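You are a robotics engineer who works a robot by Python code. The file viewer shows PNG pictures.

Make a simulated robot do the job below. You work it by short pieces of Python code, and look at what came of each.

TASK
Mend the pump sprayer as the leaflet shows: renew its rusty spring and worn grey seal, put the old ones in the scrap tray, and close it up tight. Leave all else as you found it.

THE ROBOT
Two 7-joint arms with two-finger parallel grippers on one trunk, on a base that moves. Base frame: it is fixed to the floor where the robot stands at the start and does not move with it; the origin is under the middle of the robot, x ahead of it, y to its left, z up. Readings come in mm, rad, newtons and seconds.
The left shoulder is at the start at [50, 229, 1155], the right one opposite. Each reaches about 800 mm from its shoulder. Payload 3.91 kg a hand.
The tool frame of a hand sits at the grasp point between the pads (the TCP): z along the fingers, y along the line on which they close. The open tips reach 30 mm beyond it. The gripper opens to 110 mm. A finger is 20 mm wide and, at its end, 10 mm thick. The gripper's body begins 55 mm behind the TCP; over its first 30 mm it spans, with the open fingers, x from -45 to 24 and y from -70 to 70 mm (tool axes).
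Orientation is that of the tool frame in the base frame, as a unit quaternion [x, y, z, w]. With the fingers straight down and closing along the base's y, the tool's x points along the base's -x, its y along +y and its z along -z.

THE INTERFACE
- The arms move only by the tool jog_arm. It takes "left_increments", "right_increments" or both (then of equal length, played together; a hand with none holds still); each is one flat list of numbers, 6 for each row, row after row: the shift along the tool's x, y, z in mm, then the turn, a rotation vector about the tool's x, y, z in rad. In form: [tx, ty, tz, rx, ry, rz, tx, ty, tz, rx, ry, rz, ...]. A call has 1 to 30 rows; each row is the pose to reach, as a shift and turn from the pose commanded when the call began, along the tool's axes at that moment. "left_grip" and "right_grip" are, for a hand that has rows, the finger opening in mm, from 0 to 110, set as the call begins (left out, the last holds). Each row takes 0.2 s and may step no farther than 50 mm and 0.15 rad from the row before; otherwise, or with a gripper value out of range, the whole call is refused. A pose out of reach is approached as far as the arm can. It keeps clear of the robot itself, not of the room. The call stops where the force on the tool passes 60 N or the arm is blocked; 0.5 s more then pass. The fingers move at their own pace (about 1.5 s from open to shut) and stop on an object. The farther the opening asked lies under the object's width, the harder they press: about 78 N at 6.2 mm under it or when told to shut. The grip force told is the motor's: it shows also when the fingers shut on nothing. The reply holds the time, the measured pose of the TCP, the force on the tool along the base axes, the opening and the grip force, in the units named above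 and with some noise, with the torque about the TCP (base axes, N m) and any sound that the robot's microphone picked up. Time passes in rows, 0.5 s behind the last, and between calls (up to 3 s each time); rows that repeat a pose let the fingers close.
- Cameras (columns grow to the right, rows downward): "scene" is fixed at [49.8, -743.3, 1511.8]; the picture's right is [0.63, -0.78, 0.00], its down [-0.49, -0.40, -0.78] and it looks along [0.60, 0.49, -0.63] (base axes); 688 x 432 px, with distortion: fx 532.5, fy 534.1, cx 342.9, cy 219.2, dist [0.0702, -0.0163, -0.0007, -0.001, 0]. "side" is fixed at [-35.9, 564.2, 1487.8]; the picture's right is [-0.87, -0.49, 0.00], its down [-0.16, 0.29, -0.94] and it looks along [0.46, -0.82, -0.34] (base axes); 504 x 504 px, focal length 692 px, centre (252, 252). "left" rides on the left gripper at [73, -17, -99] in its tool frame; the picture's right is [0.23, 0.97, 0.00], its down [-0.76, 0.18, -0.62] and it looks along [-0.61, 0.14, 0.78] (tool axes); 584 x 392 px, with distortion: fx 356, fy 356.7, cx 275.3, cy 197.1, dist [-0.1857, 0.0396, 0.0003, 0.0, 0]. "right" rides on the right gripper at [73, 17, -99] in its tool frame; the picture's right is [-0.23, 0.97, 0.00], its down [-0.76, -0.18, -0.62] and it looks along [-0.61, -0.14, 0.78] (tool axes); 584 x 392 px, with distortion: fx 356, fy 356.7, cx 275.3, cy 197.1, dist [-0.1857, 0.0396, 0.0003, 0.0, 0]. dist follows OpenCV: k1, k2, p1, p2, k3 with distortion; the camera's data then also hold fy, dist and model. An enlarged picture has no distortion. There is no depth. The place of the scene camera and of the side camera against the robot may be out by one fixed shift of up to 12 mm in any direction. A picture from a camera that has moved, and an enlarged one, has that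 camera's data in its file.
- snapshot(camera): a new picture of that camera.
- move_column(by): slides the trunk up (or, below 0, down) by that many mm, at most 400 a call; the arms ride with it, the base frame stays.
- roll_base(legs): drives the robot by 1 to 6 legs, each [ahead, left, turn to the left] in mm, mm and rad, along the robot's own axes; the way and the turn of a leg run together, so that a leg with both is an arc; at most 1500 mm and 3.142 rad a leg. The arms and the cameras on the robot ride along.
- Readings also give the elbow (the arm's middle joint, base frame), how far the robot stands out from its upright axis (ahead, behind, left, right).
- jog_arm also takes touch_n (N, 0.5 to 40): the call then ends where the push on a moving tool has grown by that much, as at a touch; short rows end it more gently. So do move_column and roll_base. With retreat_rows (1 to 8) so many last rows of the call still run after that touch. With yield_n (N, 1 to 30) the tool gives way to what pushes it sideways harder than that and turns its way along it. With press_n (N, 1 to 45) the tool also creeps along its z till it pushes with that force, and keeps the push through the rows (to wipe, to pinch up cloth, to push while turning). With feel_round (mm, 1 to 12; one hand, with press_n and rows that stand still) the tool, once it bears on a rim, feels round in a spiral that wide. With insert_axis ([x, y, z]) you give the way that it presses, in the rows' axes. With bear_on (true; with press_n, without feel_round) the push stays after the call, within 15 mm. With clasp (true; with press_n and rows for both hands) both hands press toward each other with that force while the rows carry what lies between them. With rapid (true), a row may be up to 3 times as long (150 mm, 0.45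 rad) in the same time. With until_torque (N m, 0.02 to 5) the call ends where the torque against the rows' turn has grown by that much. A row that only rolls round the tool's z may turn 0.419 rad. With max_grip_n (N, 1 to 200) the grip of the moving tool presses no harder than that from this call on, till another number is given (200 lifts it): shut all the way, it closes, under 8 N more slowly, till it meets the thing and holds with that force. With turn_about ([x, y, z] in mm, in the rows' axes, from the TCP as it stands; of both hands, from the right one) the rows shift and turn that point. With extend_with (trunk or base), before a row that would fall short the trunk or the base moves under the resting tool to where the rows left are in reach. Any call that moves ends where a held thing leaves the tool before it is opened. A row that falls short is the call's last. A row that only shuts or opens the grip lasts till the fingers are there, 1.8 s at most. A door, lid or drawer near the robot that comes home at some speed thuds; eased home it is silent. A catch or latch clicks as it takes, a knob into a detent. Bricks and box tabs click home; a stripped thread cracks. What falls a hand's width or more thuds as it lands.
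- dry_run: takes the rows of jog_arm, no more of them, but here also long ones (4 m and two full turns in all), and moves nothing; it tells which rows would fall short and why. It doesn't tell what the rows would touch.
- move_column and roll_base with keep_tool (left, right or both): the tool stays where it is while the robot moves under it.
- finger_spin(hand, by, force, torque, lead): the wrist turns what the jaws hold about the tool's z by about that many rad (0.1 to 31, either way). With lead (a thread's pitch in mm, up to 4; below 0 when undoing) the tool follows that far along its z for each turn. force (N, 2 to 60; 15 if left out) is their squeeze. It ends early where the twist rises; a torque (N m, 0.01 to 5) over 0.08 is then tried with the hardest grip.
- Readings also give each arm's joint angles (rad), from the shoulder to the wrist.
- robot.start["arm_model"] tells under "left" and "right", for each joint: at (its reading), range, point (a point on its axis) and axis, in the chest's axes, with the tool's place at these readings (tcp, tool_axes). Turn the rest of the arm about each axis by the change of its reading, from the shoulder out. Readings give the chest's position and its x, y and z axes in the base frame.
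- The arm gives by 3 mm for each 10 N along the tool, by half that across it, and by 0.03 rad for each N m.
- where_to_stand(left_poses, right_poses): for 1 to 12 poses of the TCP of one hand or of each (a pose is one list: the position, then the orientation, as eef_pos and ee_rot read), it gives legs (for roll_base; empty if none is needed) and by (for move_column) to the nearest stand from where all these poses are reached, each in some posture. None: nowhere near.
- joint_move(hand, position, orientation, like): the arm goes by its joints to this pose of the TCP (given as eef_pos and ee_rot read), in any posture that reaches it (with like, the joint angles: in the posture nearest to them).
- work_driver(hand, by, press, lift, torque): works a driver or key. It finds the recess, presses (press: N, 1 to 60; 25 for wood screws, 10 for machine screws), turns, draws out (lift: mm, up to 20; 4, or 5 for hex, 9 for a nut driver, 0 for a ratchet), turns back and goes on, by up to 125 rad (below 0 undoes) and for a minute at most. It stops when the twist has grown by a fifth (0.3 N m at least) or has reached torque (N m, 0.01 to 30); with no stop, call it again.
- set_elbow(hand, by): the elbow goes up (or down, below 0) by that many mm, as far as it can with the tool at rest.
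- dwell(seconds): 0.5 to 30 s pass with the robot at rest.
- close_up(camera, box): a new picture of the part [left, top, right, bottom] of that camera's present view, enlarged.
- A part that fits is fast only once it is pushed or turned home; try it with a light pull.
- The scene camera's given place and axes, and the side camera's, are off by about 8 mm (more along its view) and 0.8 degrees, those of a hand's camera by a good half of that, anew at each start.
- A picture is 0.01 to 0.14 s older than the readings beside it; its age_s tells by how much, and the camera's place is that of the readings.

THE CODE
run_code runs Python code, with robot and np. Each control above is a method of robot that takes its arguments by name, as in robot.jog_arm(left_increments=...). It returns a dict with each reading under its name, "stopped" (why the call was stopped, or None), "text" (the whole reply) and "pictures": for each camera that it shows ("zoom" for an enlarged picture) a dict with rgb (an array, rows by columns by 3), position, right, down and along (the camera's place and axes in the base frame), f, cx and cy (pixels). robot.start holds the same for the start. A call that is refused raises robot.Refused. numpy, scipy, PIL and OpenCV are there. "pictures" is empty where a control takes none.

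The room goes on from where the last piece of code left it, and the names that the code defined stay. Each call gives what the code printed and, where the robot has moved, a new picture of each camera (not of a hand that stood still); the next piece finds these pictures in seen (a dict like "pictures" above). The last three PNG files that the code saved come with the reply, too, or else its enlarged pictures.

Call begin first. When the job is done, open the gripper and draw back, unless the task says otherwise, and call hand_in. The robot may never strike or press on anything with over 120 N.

Request:
begin()

```text
The code runs in /workdir/runs/start0.
t: 0.0
left_eef_pos: [414.1, -39.6, 1158.4]
left_ee_rot: [0.0, 1.0, 0.0, 0.0]
left_force: [-0.2, 0.3, -1.2]
left_wrist_torque: [0.01, 0.01, -0.03]
left_finger_gap: 110.0
left_gripper_force: 0.1
left_joint angles: [1.983, 0.108, -1.471, 1.401, -1.185, 1.77, -1.787]
left_elbow: [334.4, 243.8, 1281.0]
right_eef_pos: [289.3, -382.7, 1195.7]
right_ee_rot: [0.0, 1.0, 0.0, 0.0]
right_force: [0.8, 0.0, -0.2]
right_wrist_torque: [0.0, 0.02, -0.01]
right_finger_gap: 110.0
right_gripper_force: 0.0
right_joint angles: [0.215, 1.944, 0.358, 1.986, -0.969, 1.908, -2.594]
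right_elbow: [41.9, -516.8, 1276.8]
trunk travel left (down, up): [-375.0, 128.0]
robot x, y, heading: [1.3, -2.8, 0.005]
stands out: [460.0, 295.0, 301.0, 586.0]
chest position: [0.1, 1.0, 1155.7]
chest axes: [[1.0, 0.0, 0.0], [0.0, 1.0, 0.0], [0.0, 0.0, 1.0]]
at 0 s; pictures: scene, right, left, side
```

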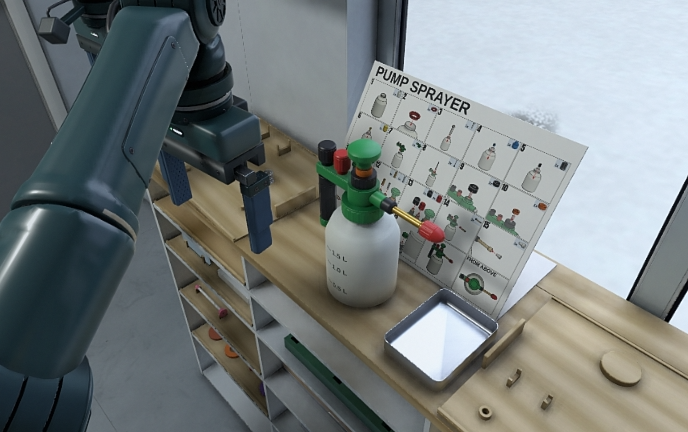

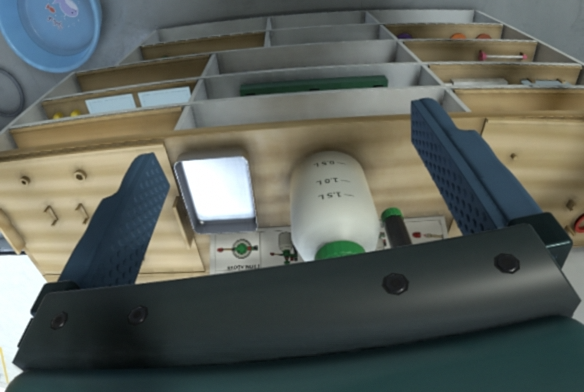

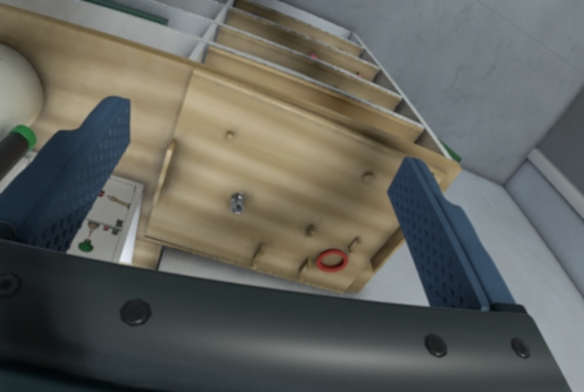

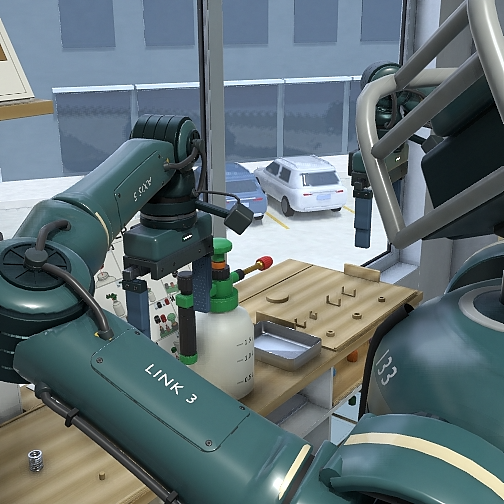

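```python
r=robot.close_up(camera="scene", box=[340,50,600,320])
from PIL import Image
print(r['text'])
print(r['pictures']['zoom']['rgb'].shape)
print(robot.start.keys())
print(robot.start['arm_model'])
```

```text
1.62 times; it has an f, cx and cy of its own
(433, 688, 3)
dict_keys(['stopped', 'text', 't', 'left_eef_pos', 'left_ee_rot', 'left_force', 'left_wrist_torque', 'left_finger_gap', 'left_gripper_force', 'left_joint angles', 'left_elbow', 'right_eef_pos', 'right_ee_rot', 'right_force', 'right_wrist_torque', 'right_finger_gap', 'right_gripper_force', 'right_joint angles', 'right_elbow', 'trunk travel left (down, up)', 'robot x, y, heading', 'stands out', 'chest position', 'chest axes', 'pictures', 'arm_model'])
{'left': {'at': [1.98217, 0.10769, -1.47166, 1.40167, -1.18438, 1.77064, -1.78739], 'range': [[-1.15192, 2.96706], [-0.40143, 2.56563], [-2.56563, 2.56563], [0.03491, 2.51327], [-2.86234, 2.86234], [-2.00713, 2.00713], [-3.00197, 3.00197]], 'point': [[50.0, 164.6, 0.0], [50.0, 229.0, 0.0], [134.7, 239.0, 37.0], [333.7, 242.5, 125.9], [371.7, 156.1, 152.4], [414.7, -39.2, 192.9], [414.7, -39.2, 137.9]], 'axis': [[0.0, -1.0, 0.0], [-0.3999, 0.0, 0.9166], [-0.9112, -0.1075, -0.3976], [0.4077, -0.0985, -0.9078], [-0.2109, 0.9571, -0.1986], [0.9766, 0.2152, 0.0001], [-0.0001, 0.0001, 1.0]], 'slides': [False, False, False, False, False, False, False], 'tcp': [414.7, -39.2, 2.9], 'tool_axes': [[-1.0, -0.0003, -0.0001], [-0.0003, 1.0, -0.0001], [0.0001, -0.0001, -1.0]]}, 'right': {'at': [0.21468, 1.94447, 0.35797, 1.98601, -0.96779, 1.9073, -2.59304], 'range': [[-1.15192, 2.96706], [-0.40143, 2.56563], [-2.56563, 2.56563], [0.03491, 2.51327], [-2.86234, 2.86234], [-2.00713, 2.00713], [-3.00197, 3.00197]], 'point': [[50.0, -164.6, 0.0], [50.0, -229.0, 0.0], [42.8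, -315.6, 33.2], [42.8, -515.0, 120.9], [125.5, -483.8, 163.4], [289.8, -383.3, 230.7], [289.8, -383.3, 175.7]], 'axis': [[0.0, -1.0, 0.0], [-0.9771, 0.0, -0.213], [-0.0777, -0.931, 0.3567], [-0.5281, 0.3419, 0.7773], [0.8052, 0.4926, 0.3303], [-0.5218, 0.8531, -0.0001], [0.0001, -0.0001, -1.0]], 'slides': [False, False, False, False, False, False, False], 'tcp': [289.8, -383.3, 40.7], 'tool_axes': [[-1.0, -0.0004, -0.0001], [-0.0004, 1.0, -0.0001], [0.0001, -0.0001, -1.0]]}}
at 0 s; pictures: 002_zoom.png
```

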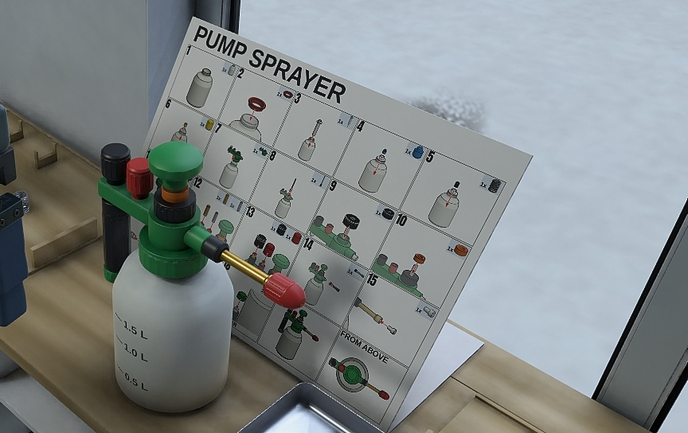

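```python
import cv2
def zoom(cam, box, name=None, scale=1):
    r=robot.close_up(camera=cam, box=box)
    p=r['pictures']['zoom']
    if name:
        im=Image.fromarray(p['rgb'])
        if scale!=1: im=im.resize((int(im.width*scale),int(im.height*scale)),Image.LANCZOS)
        im.save(name)
    return p
zoom('scene',[350,75,465,147],'a.png',1.6)
zoom('scene',[440,115,565,205],'b.png',1.6)
zoom('scene',[345,115,460,187],'c.png',1.6)
```

```text
at 0 s; pictures: a.png, b.png, c.png
```

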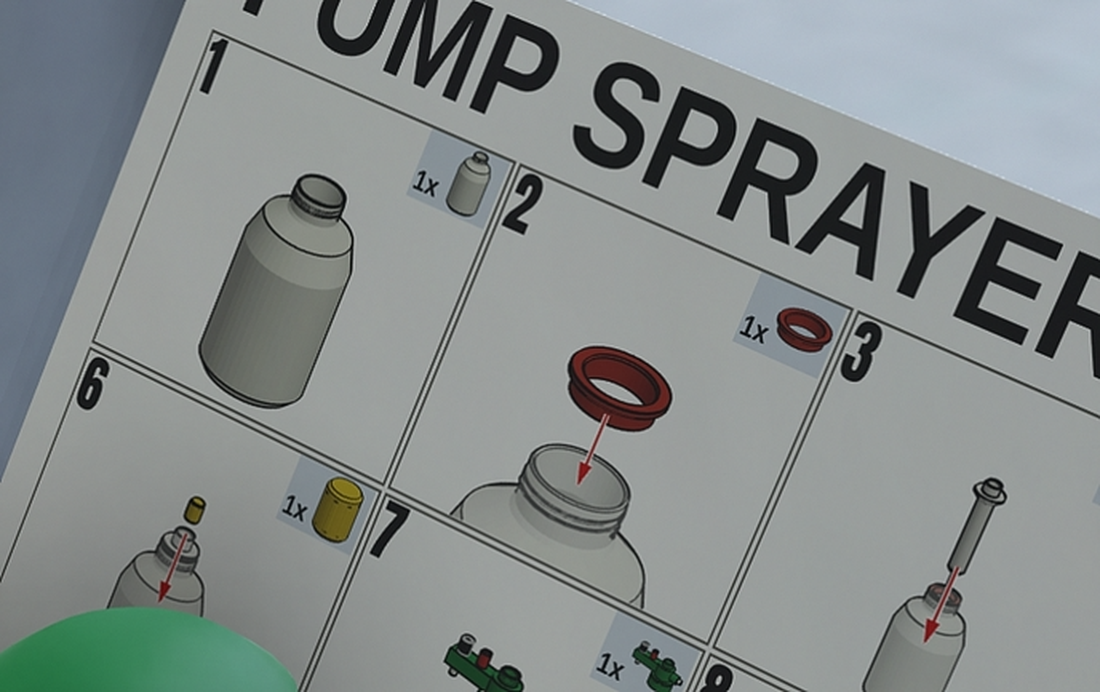

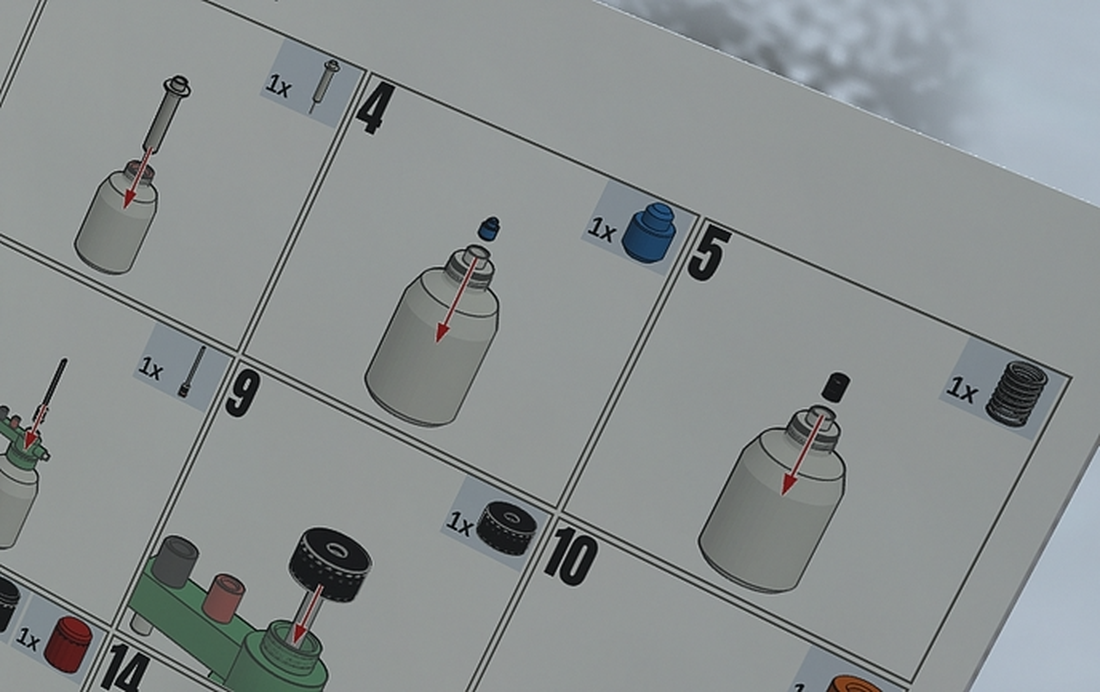

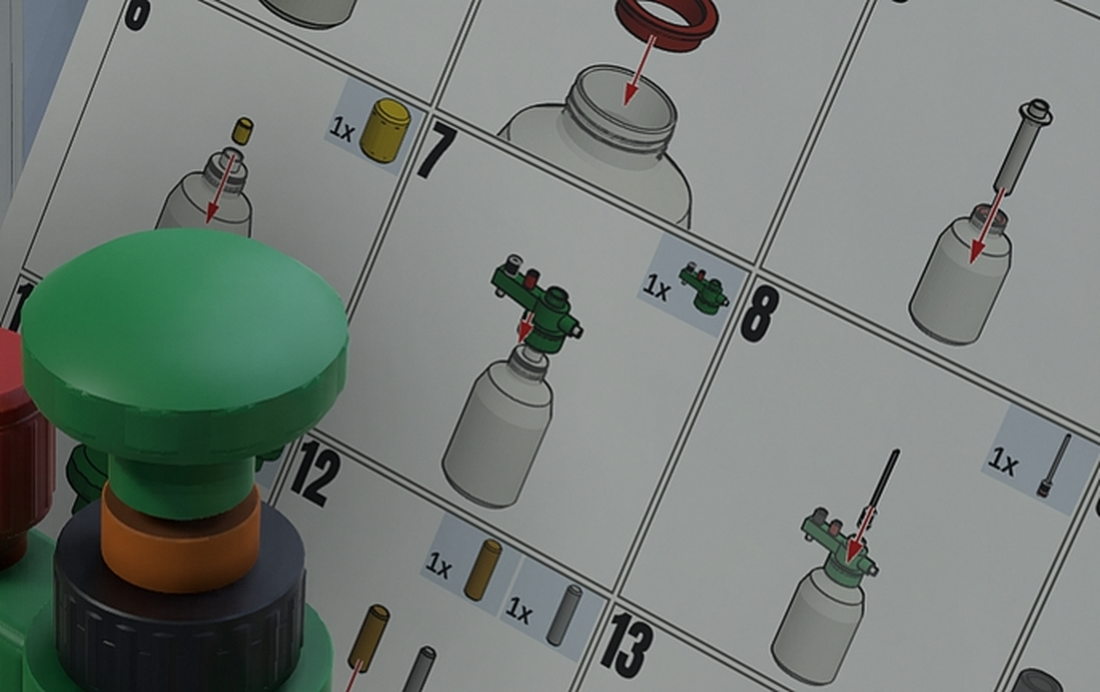

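```python
zoom('scene',[425,170,550,255],'a.png',1.6)
zoom('scene',[395,230,520,310],'b.png',1.6)
zoom('scene',[305,130,455,250],'c.png',1.6)
```

```text
at 0 s; pictures: a.png, b.png, c.png
```

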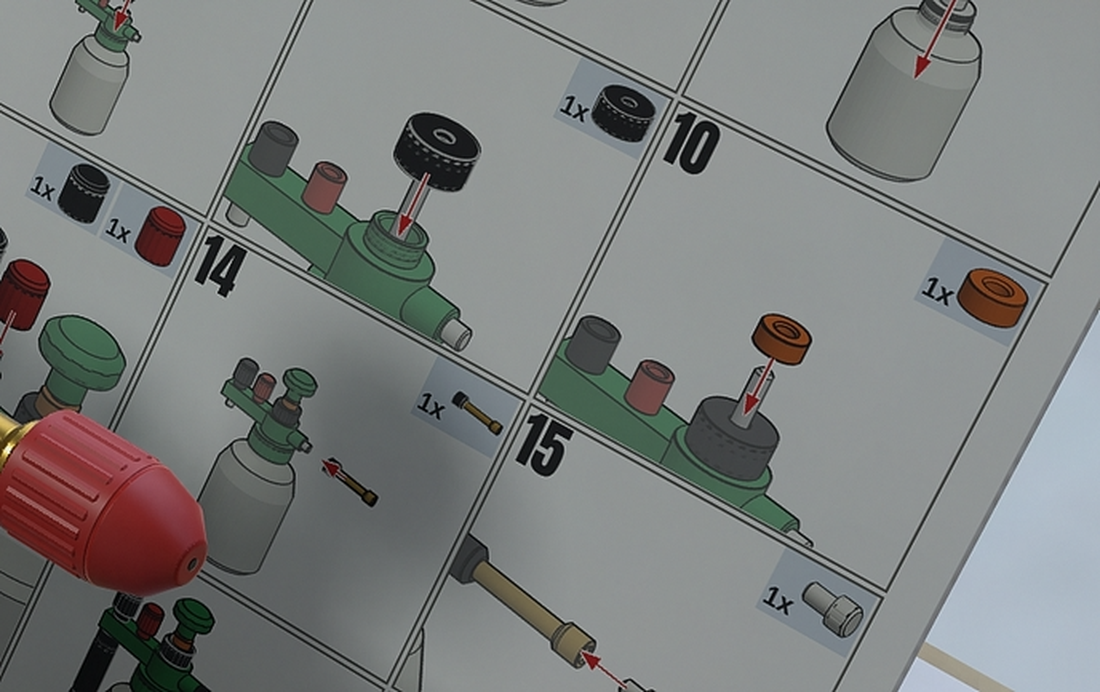

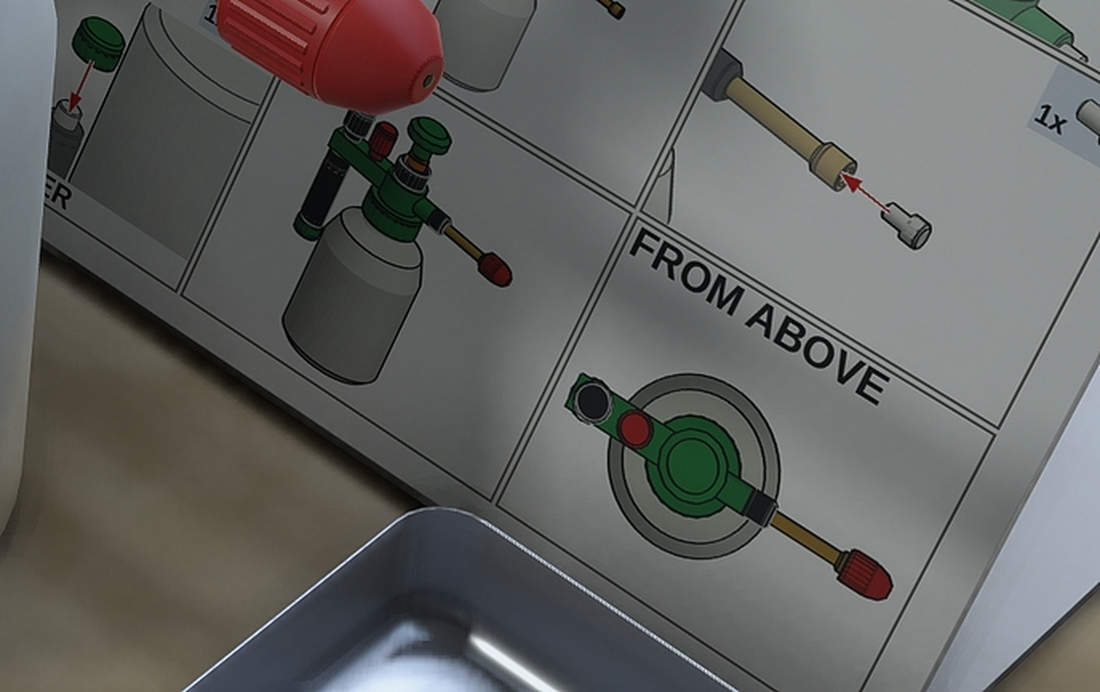

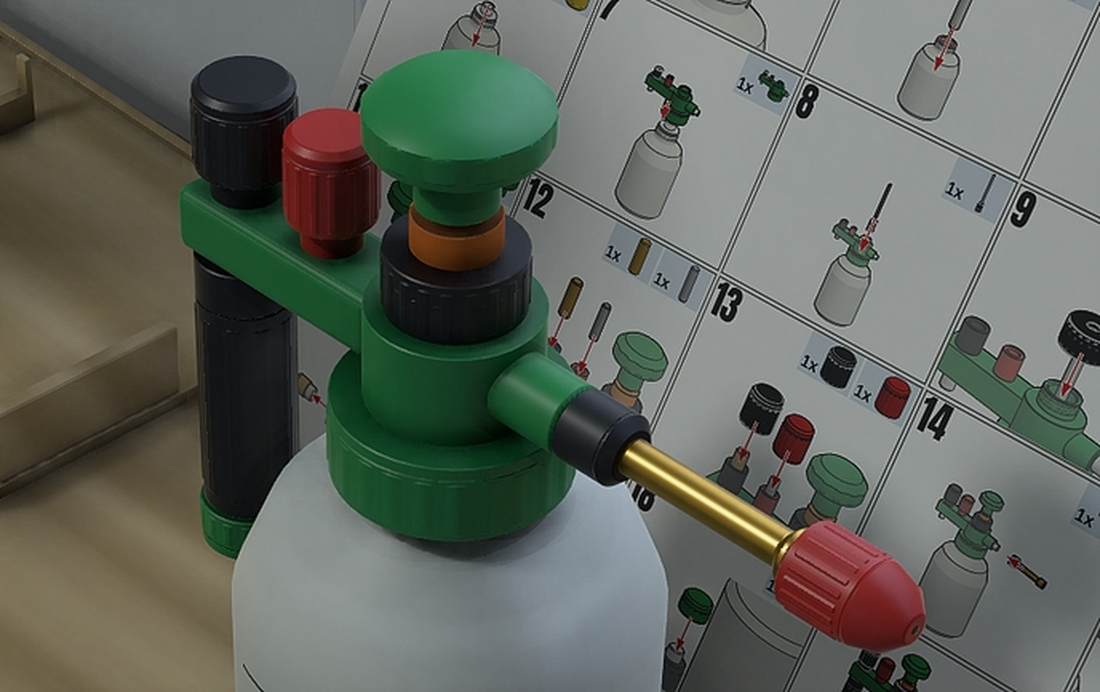

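```python
zoom('scene',[430,275,688,432],'a.png',1.6)
zoom('left',[130,50,470,310],'b.png',1.8)
zoom('right',[0,110,290,300],'c.png',1.8)
```

```text
at 0 s; pictures: a.png, b.png, c.png
```

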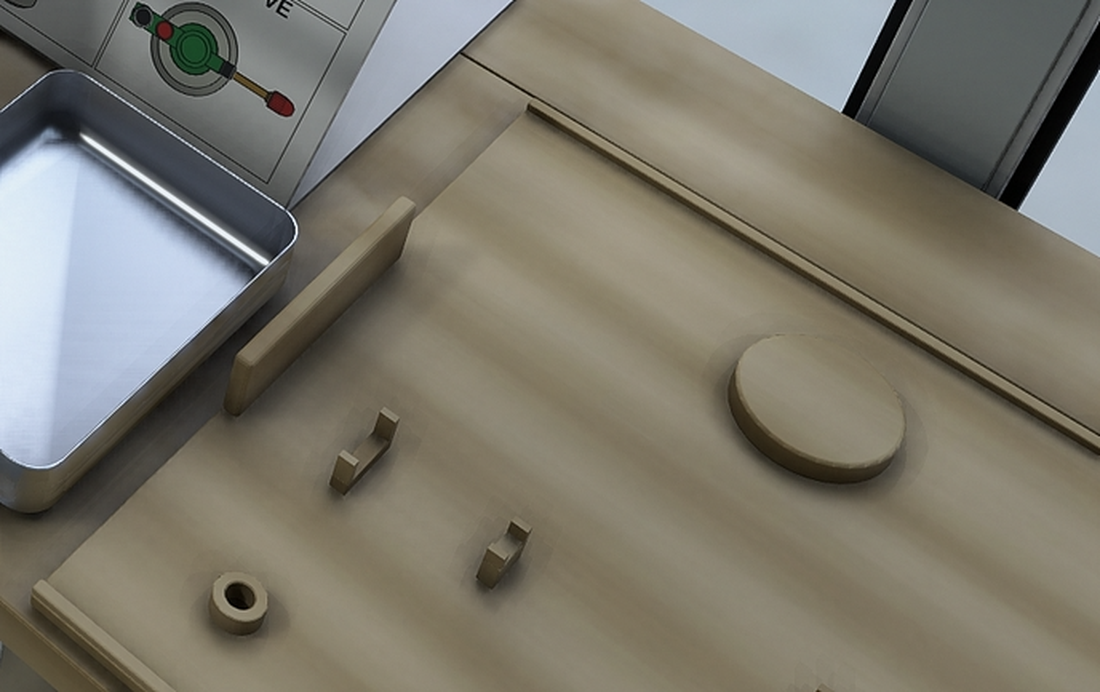

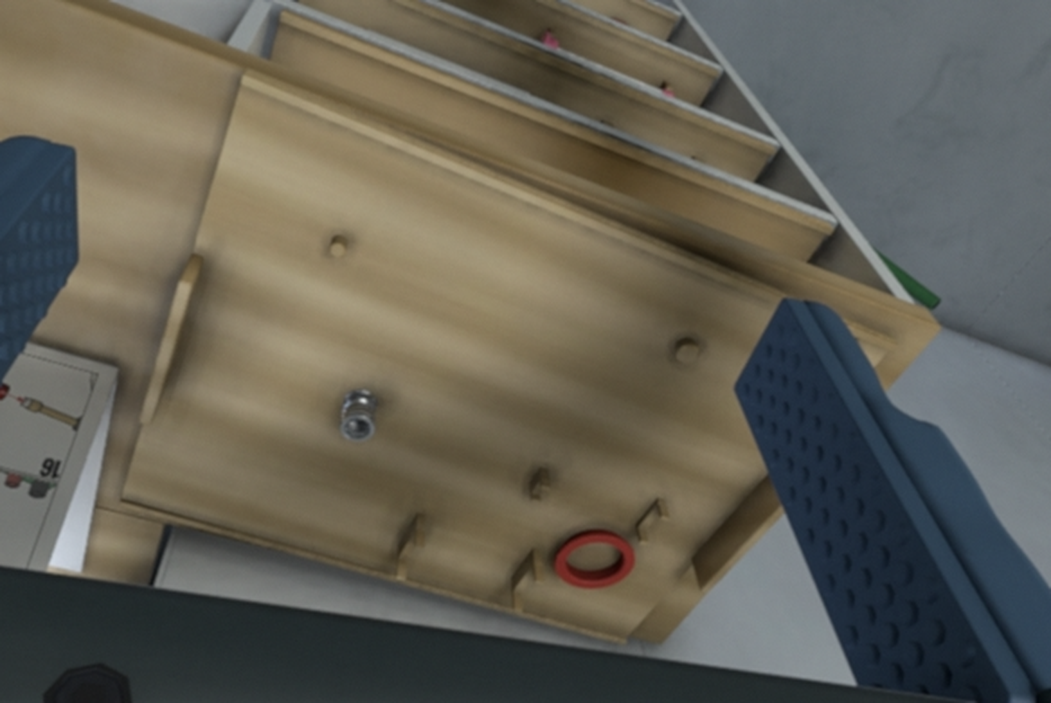

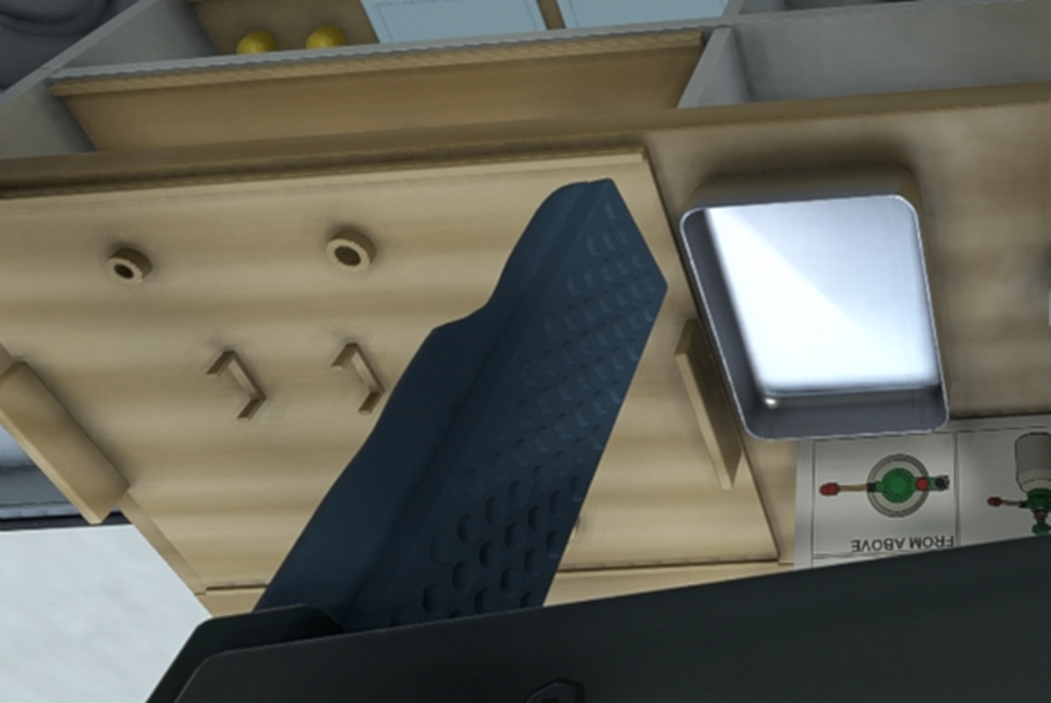

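```python
zoom('side',[90,220,290,420],'a.png',2)
zoom('side',[240,230,430,400],'b.png',2)
zoom('side',[0,400,150,504],'c.png',2)
```

```text
at 0 s; pictures: a.png, b.png, c.png
```

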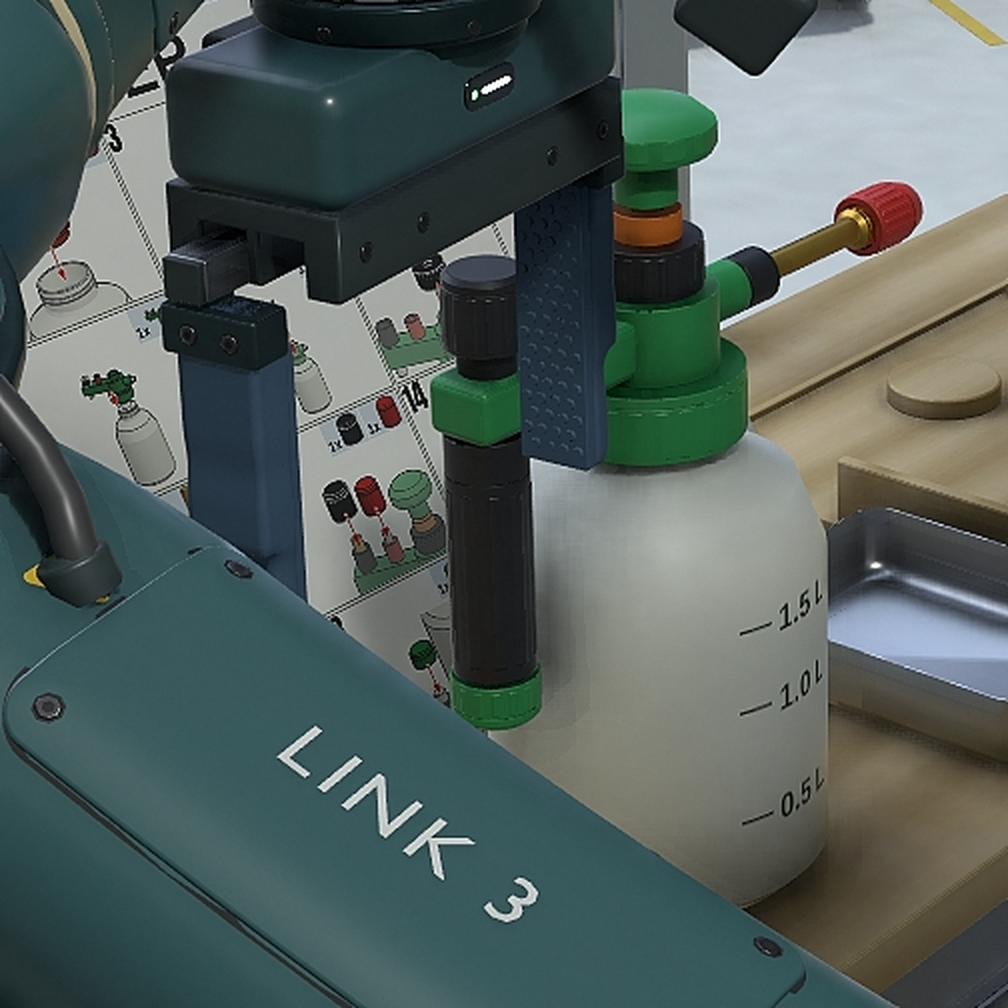

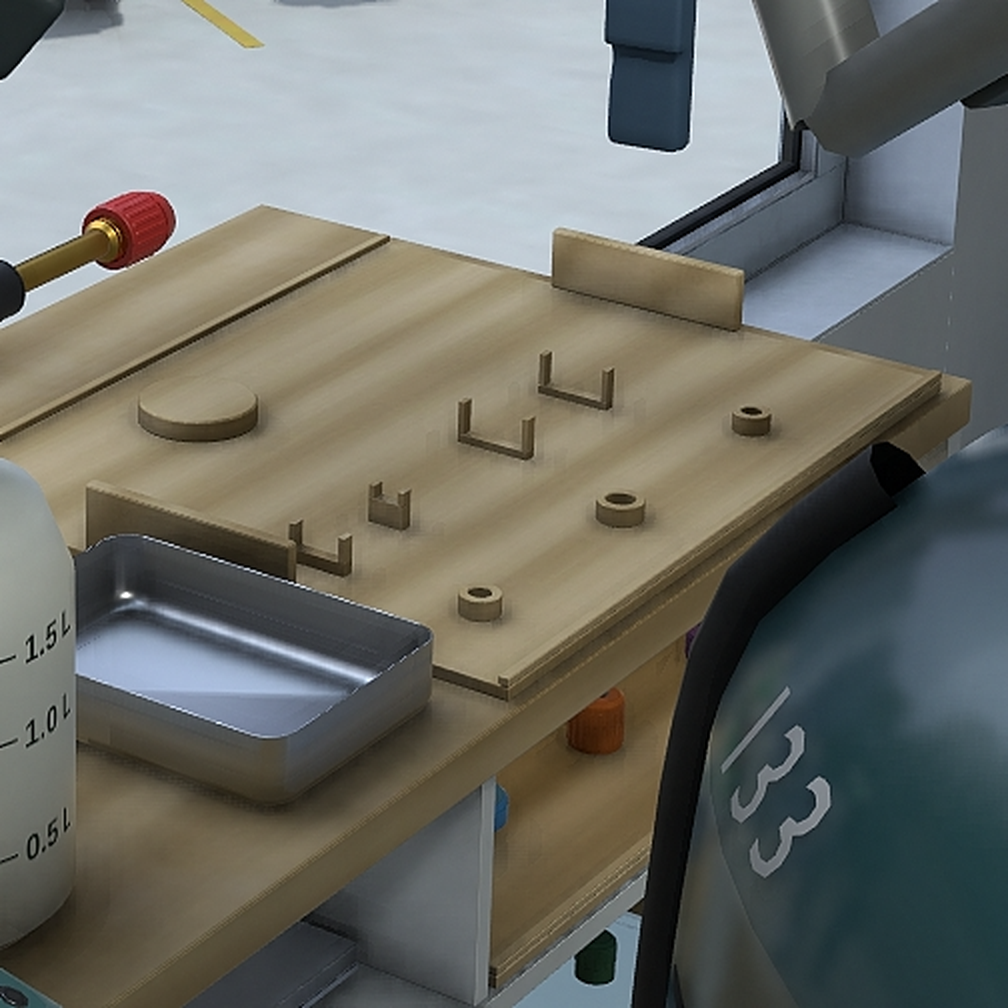

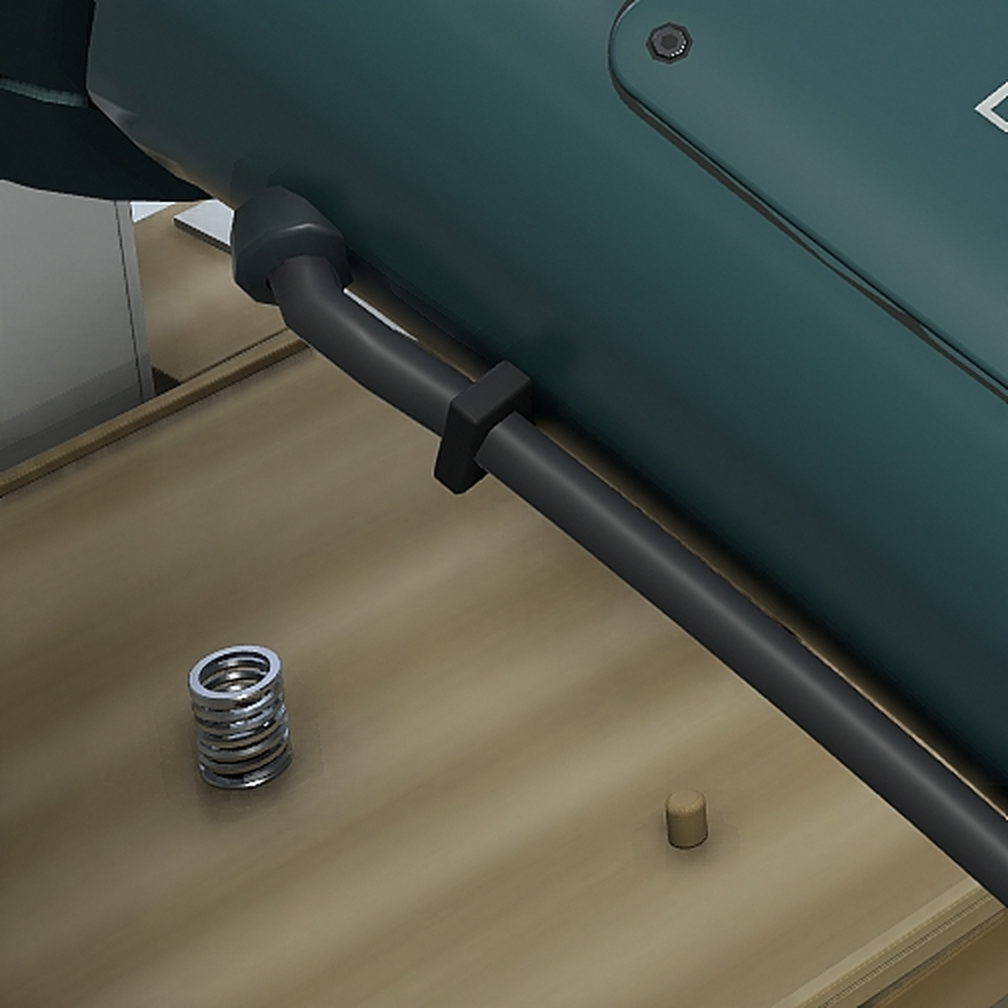

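```python
src=r'''
import numpy as np, cv2, pickle
from PIL import Image, ImageDraw
from scipy.spatial.transform import Rotation as Rot, Slerp
np.set_printoptions(precision=2, suppress=True, linewidth=160)
def A(x): return np.array(x,float)
def unit(v): v=A(v); return v/np.linalg.norm(v)
def Kd(p):
    K=np.array([[p['f'],0,p['cx']],[0,p.get('fy',p['f']) or p['f'],p['cy']],[0,0,1.]])
    d=p.get('dist',None)
    d=np.zeros(5) if d is None else A(d)
    return K,d
def camR(p):
    M=np.array([p['right'],p['down'],p['along']],float).T
    u,s,vt=np.linalg.svd(M); return u@vt
def ray(p,uv):
    K,d=Kd(p)
    n=cv2.undistortPointsIter(A(uv).reshape(1,1,2),K,d,None,None,(cv2.TERM_CRITERIA_COUNT|cv2.TERM_CRITERIA_EPS,50,1e-9)).ravel()
    return A(p['position']), unit(camR(p)@A([n[0],n[1],1]))
def proj(p,X):
    K,d=Kd(p); X=A(X).reshape(-1,3)
    c=(X-A(p['position']))@camR(p)
    uv,_=cv2.projectPoints(c.reshape(-1,1,3),np.zeros(3),np.zeros(3),K,d)
    return uv.reshape(-1,2).squeeze()
def onz(p,uv,z):
    o,d=ray(p,uv); return o+d*(z-o[2])/d[2]
def onplane(p,uv,P,n):
    o,d=ray(p,uv); return o+d*((A(P)-o)@A(n))/(d@A(n))
def tri(*obs):
    M=np.zeros((3,3)); b=np.zeros(3); rs=[]
    for p,uv in obs:
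        o,d=ray(p,uv); Q=np.eye(3)-np.outer(d,d); M+=Q; b+=Q@o; rs.append((o,Q))
    X=np.linalg.solve(M,b)
    return X,[round(float(np.linalg.norm(Q@(X-o))),1) for o,Q in rs]
'''
open('h1.py','w').write(src); exec(src)
S=robot.start['pictures']
for k,p in S.items(): print(k,{a:b for a,b in p.items() if a!='rgb'})
print('knob top',tri((S['scene'],(366,145)),(S['side'],(219,240))))
print('nozzle',tri((S['scene'],(432,232)),(S['side'],(265,263))))
print('blackcap',tri((S['scene'],(327,145)),(S['side'],(185,274))))
print('ring1',tri((S['scene'],(486,411)),(S['side'],(330.5,342))))
print('disc',tri((S['scene'],(622,366)),(S['side'],(277.5,296))))
print('spring',tri((S['left'],(237,207)),(S['side'],(35,453))))
print('peg',tri((S['left'],(230,135)),(S['side'],(102,474))))
```

```text
scene {'position': array([  49.8, -743.3, 1511.8]), 'right': array([ 0.63, -0.78,  0.  ]), 'down': array([-0.49, -0.4 , -0.78]), 'along': array([ 0.6 ,  0.49, -0.63]), 'f': 532.5, 'cx': 342.9, 'cy': 219.2, 'fy': 534.1, 'dist': array([ 0.07, -0.02, -0.  , -0.  ,  0.  ]), 'model': 'radial', 'age_s': 0.027}
right {'position': array([ 216.7, -366.5, 1293.7]), 'right': array([ 0.23,  0.97, -0.  ]), 'down': array([ 0.76, -0.18,  0.62]), 'along': array([ 0.61, -0.14, -0.78]), 'f': 356.0, 'cx': 275.3, 'cy': 197.1, 'fy': 356.7, 'dist': array([-0.19,  0.04,  0.  ,  0.  ,  0.  ]), 'model': 'radial', 'age_s': 0.048}
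left {'position': array([ 341.4,  -56.4, 1255.7]), 'right': array([-0.23,  0.97, -0.  ]), 'down': array([0.76, 0.18, 0.62]), 'along': array([ 0.61,  0.14, -0.78]), 'f': 356.0, 'cx': 275.3, 'cy': 197.1, 'fy': 356.7, 'dist': array([-0.19,  0.04,  0.  ,  0.  ,  0.  ]), 'model': 'radial', 'age_s': 0.05}
side {'position': array([ -35.9,  564.2, 1487.8]), 'right': array([-0.87, -0.49,  0.  ]), 'down': array([-0.16,  0.29, -0.94]), 'along': array([ 0.46, -0.82, -0.34]), 'f': 692.4, 'cx': 252.0, 'cy': 252.0, 'age_s': 0.032}
knob top (array([ 555.39, -371.13, 1121.91]), [8.9, 8.9])
nozzle (array([ 536.29, -496.67, 1043.8 ]), [10.5, 10.5])
blackcap (array([ 569.05, -288.84, 1085.21]), [7.9, 7.9])
ring1 (array([ 468.08, -641.29,  838.88]), [20.4, 20.4])
disc (array([ 645.93, -757.99,  859.25]), [15.2, 15.2])
spring (array([672.36, -36.08, 862.14]), [4.0, 4.0])
peg (array([570.18, -64.43, 842.8 ]), [3.8, 3.8])
at 0 s; pictures: none, as the robot has not moved
```

```python
src=r'''
import time
ST={}
def upd(r):
    global ST
    if 'left_eef_pos' in r: ST=r
    return r
def pose(h):
    return A(ST[h+'_eef_pos']), Rot.from_quat(ST[h+'_ee_rot']).as_matrix()
def quat(R): return Rot.from_matrix(R).as_quat().tolist()
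def RV(v): return Rot.from_rotvec(A(v)).as_matrix()
def Rz(a): return RV([0,0,a])
def Rx(a): return RV([a,0,0])
def Ry(a): return RV([0,a,0])
DOWN=np.diag([-1.,1,-1])
d2r=np.pi/180
def frame(z,x):
    z=unit(z); x=A(x); x=unit(x-z*(x@z)); return np.array([x,np.cross(z,x),z]).T
def brief(r=None,hs=('left','right')):
    r=r or ST
    for h in hs:
        R=Rot.from_quat(r[h+'_ee_rot']).as_matrix()
        print(h,'p',A(r[h+'_eef_pos']),'z',R[:,2].round(3).tolist(),'x',R[:,0].round(3).tolist(),'F',A(r[h+'_force']),'T',A(r[h+'_wrist_torque']),'gap',r[h+'_finger_gap'],'gf',r[h+'_gripper_force'],'q',A(r[h+'_joint angles']),'el',A(r[h+'_elbow']).round())
    ex=[l for l in r['text'].split('\n') if not l.startswith(('left_','right_','t:','trunk travel','robot x','stands out','chest'))]
    print('t',r['t'],'stopped',r['stopped'],'chest',A(r['chest position']),ex)
def interp(p0,R0,p1,R1,step,astep,nmin=1,ease=False):
    dv=Rot.from_matrix(R0.T@R1).as_rotvec()
    n=max(nmin,int(np.ceil(np.linalg.norm(p1-p0)/step-1e-9)),int(np.ceil(np.linalg.norm(dv)/astep-1e-9)))
    return [(p0+(p1-p0)*(i/n),R0@RV(dv*i/n)) for i in range(1,n+1)]
def torows(p0,R0,path):
    out=[]
    for p,R in path:
        out+=list(R0.T@(A(p)-p0))+list(Rot.from_matrix(R0.T@R).as_rotvec())
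    return [float(x) for x in out]
def follow(h,path,grip=None,quiet=True,**kw):
    # path: absolute poses
    p0,R0=pose(h); r=None
    for i in range(0,len(path),30):
        ch=path[i:i+30]
        a={h+'_increments':torows(p0,R0,ch)}
        if grip is not None and i==0: a[h+'_grip']=grip
        r=upd(robot.jog_arm(**a,**kw))
        ex=[l for l in r['text'].split('\n') if not l.startswith(('left_','right_','t:','trunk travel','robot x','stands out','chest'))]
        if r['stopped'] or ex: print('  !',h,r['stopped'],ex)
        if r['stopped']: break
        p0,R0=A(ch[-1][0]),ch[-1][1]
    return r
def goto(h,p=None,R=None,grip=None,step=30,astep=0.11,hold=0,**kw):
    p0,R0=pose(h)
    p=p0 if p is None else A(p); R=R0 if R is None else R
    path=interp(p0,R0,p,R,step,astep)
    path+= [path[-1]]*hold
    return follow(h,path,grip,**kw)
def rel(h,d=(0,0,0),rv=(0,0,0),grip=None,step=30,astep=0.11,hold=0,**kw):
    p0,R0=pose(h)
    return goto(h,p0+A(d),RV(rv)@R0,grip,step,astep,hold,**kw)
def grip(h,g,n=1,**kw):
    r=upd(robot.jog_arm(**{h+'_increments':[0.]*6*n,h+'_grip':g},**kw))
    ex=[l for l in r['text'].split('\n') if not l.startswith(('left_','right_','t:','trunk travel','robot x','stands out','chest'))]
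    if r['stopped'] or ex: print('  !',h,r['stopped'],ex)
    return r
def dry(h,poses):
    p0,R0=pose(h)
    r=robot.dry_run(**{h+'_increments':torows(p0,R0,poses)})
    print('dry:',r['text']); return r
def rest(s=0.5): return upd(robot.dwell(seconds=s))
PIC={}
def snap(cam,key=None):
    r=robot.snapshot(camera=cam); p=dict(r['pictures'][cam])
    if cam in('left','right'): p['tool']=pose(cam)
    p['cam']=cam
    if key: PIC[key]=p
    return p
def zoom(cam,box,name=None,scale=1,key=None):
    r=robot.close_up(camera=cam,box=[int(b) for b in box]); p=dict(r['pictures']['zoom'])
    if cam in('left','right'): p['tool']=pose(cam)
    p['cam']=cam
    if key: PIC[key]=p
    if name: save(p,name,scale)
    return p
def save(p,name,scale=1):
    im=Image.fromarray(p['rgb'] if isinstance(p,dict) else p)
    if scale!=1: im=im.resize((int(im.width*scale),int(im.height*scale)),Image.LANCZOS)
    im.save(name)
'''
open('h2.py','w').write(src); exec(src)
upd(robot.start)
for i in range(3):
    rest(); brief(); print(ST['right_ee_rot'])
r=robot.snapshot(camera='right'); print(r.keys(), r['text']); print({k:v for k,v in r['pictures']['right'].items() if k!='rgb'})
np.set_printoptions(precision=5); print(r['pictures']['right']['along'],r['pictures']['right']['dist']); np.set_printoptions(precision=2)
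```

```text
left p [ 414.1  -39.6 1158.4] z [0.0, 0.0, -1.0] x [-1.0, 0.0, 0.0] F [-0.8  0.5  0.2] T [ 0.   -0.03 -0.01] gap 110.0 gf 0.1 q [ 1.98  0.11 -1.47  1.4  -1.19  1.77 -1.79] el [ 334.  244. 1281.]
right p [ 289.3 -382.7 1195.7] z [0.0, 0.0, -1.0] x [-1.0, 0.0, 0.0] F [ 0.3 -0.3 -0.3] T [0.   0.   0.02] gap 110.0 gf 0.1 q [ 0.21  1.94  0.36  1.99 -0.97  1.91 -2.59] el [  42. -517. 1277.]
t 0.5 stopped None chest [   0.1    1.  1155.7] []
[0.0, 1.0, 0.0, 0.0]
left p [ 414.1  -39.6 1158.4] z [0.0, 0.0, -1.0] x [-1.0, 0.0, 0.0] F [-0.8  0.  -0.3] T [ 0.01 -0.03  0.  ] gap 110.0 gf 0.1 q [ 1.98  0.11 -1.47  1.4  -1.19  1.77 -1.79] el [ 334.  244. 1281.]
right p [ 289.3 -382.7 1195.7] z [0.0, 0.0, -1.0] x [-1.0, 0.0, 0.0] F [-0.7  0.2 -0.2] T [-0.03  0.04  0.  ] gap 110.0 gf 0.0 q [ 0.21  1.94  0.36  1.99 -0.97  1.91 -2.59] el [  42. -517. 1277.]
t 1.0 stopped None chest [   0.1    1.  1155.7] []
[0.0, 1.0, 0.0, 0.0]
left p [ 414.1  -39.6 1158.4] z [0.0, 0.0, -1.0] x [-1.0, 0.0, 0.0] F [-0.9  0.4 -0.6] T [ 0.02  0.02 -0.03] gap 110.0 gf 0.1 q [ 1.98  0.11 -1.47  1.4  -1.19  1.77 -1.79] el [ 334.  244. 1281.]
right p [ 289.3 -382.7 1195.7] z [0.0, 0.0, -1.0] x [-1.0, 0.0, 0.0] F [ 0.5 -0.1 -0.1] T [ 0.01 -0.01  0.05] gap 110.0 gf 0.0 q [ 0.21  1.94  0.36  1.99 -0.97  1.91 -2.59] el [  42. -517. 1277.]
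t 1.5 stopped None chest [   0.1    1.  1155.7] []
[0.0, 1.0, 0.0, 0.0]
dict_keys(['stopped', 'text', 'taken', 'pictures']) taken
{'position': array([ 216.7, -366.5, 1293.7]), 'right': array([ 0.23,  0.97, -0.  ]), 'down': array([ 0.76, -0.18,  0.62]), 'along': array([ 0.61, -0.14, -0.78]), 'f': 356.0, 'cx': 275.3, 'cy': 197.1, 'fy': 356.7, 'dist': array([-0.19,  0.04,  0.  ,  0.  ,  0.  ]), 'model': 'radial', 'age_s': 0.043}
[ 0.6069 -0.1421 -0.7821] [-0.1857  0.0396  0.0003  0.      0.    ]
at 2 s; pictures: scene, side
```

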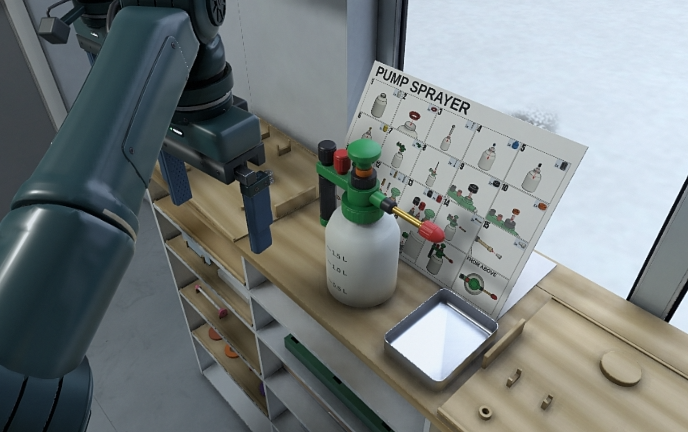

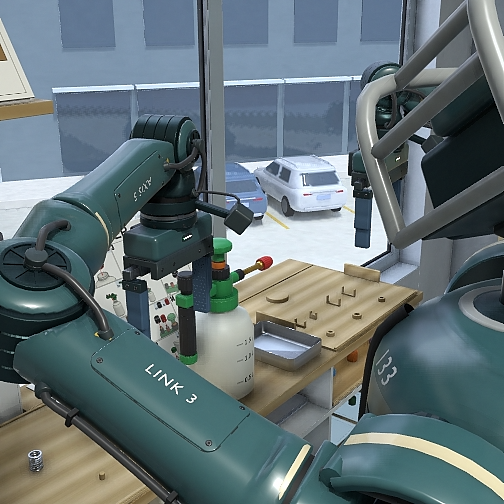

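```python
src=r'''
MOUNT0={}
for h in('left','right'):
    p=robot.start['pictures'][h]; P=A(robot.start[h+'_eef_pos']); R=Rot.from_quat(robot.start[h+'_ee_rot']).as_matrix()
    MOUNT0[h]=(R.T@(A(p['position'])-P),R.T@camR(p))
def lookpose(h,C,T,up=(0,0,1),vpix=-0.15,roll=0):
    # camera at C, target T seen above the picture centre; picture 'down' toward up
    a=unit(A(T)-A(C)); d=A(up); d=unit(d-a*(d@a)); r=np.cross(d,a)
    Rc=np.array([r,d,a]).T@Rz(roll)@Rx(vpix)
    t,Rm=MOUNT0[h]; R=Rc@Rm.T
    return A(C)-R@t,R
def show(p,name,scale=1.5,flip=True):
    im=p['rgb'][::-1,::-1] if flip else p['rgb']
    save(np.ascontiguousarray(im),name,scale)
'''
open('h3.py','w').write(src); exec(src)
print(MOUNT0)
P,R=lookpose('right',(270,-390,1200),(600,-390,1010))
print(P,R)
dry('right',[(P,R)])
```

```text
{'left': (array([ 72.7, -16.8, -97.3]), array([[ 0.23, -0.76, -0.61],
       [ 0.97,  0.18,  0.14],
       [ 0.  , -0.62,  0.78]])), 'right': (array([ 72.6,  16.2, -98. ]), array([[-0.23, -0.76, -0.61],
       [ 0.97, -0.18, -0.14],
       [ 0.  , -0.62,  0.78]]))}
[ 383.51 -389.22 1152.54] [[-0.84 -0.2   0.5 ]
 [-0.23  0.97  0.  ]
 [-0.49 -0.11 -0.87]]
dry: every row is in reach
at 2 s; pictures: scene, side
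```

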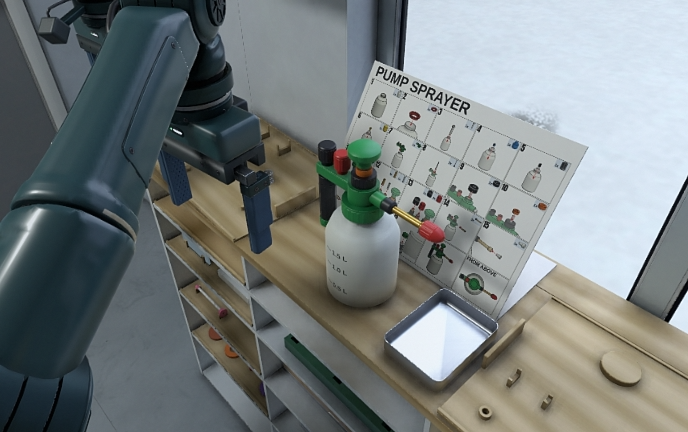

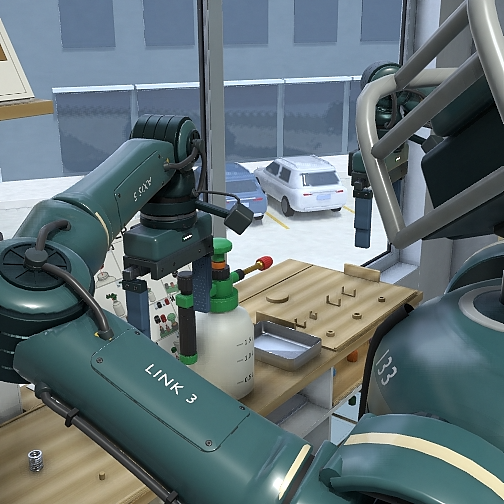

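```python
goto('right',P,R); brief(hs=['right'])
p=snap('right','r1'); show(p,'a.png',2)
Pm,Rm=pose('right'); print(Rm.T@(p['position']-Pm), Rot.from_matrix(MOUNT0['right'][1].T@Rm.T@camR(p)).as_rotvec()*1000, ST['right_ee_rot'])
```

```text
! right None ["right joints allow a turn about the tool's z of: [5.76, -0.175]"]
right p [ 383.  -390.5 1153. ] z [0.499, 0.006, -0.867] x [-0.843, -0.229, -0.487] F [0.3 0.3 0. ] T [0.01 0.02 0.03] gap 110.0 gf 0.0 q [ 0.25  1.64  0.32  2.13 -1.49  1.56 -2.79] el [  62. -539. 1185.]
t 3.1 stopped None chest [   0.2    0.9 1155.7] ["right joints allow a turn about the tool's z of: [5.76, -0.175]"]
[ 72.6   17.03 -99.95] [-0.54 -0.15  0.81] [-0.112, 0.96, -0.027, 0.257]
at 3 s; pictures: scene, right, side, a.png
```

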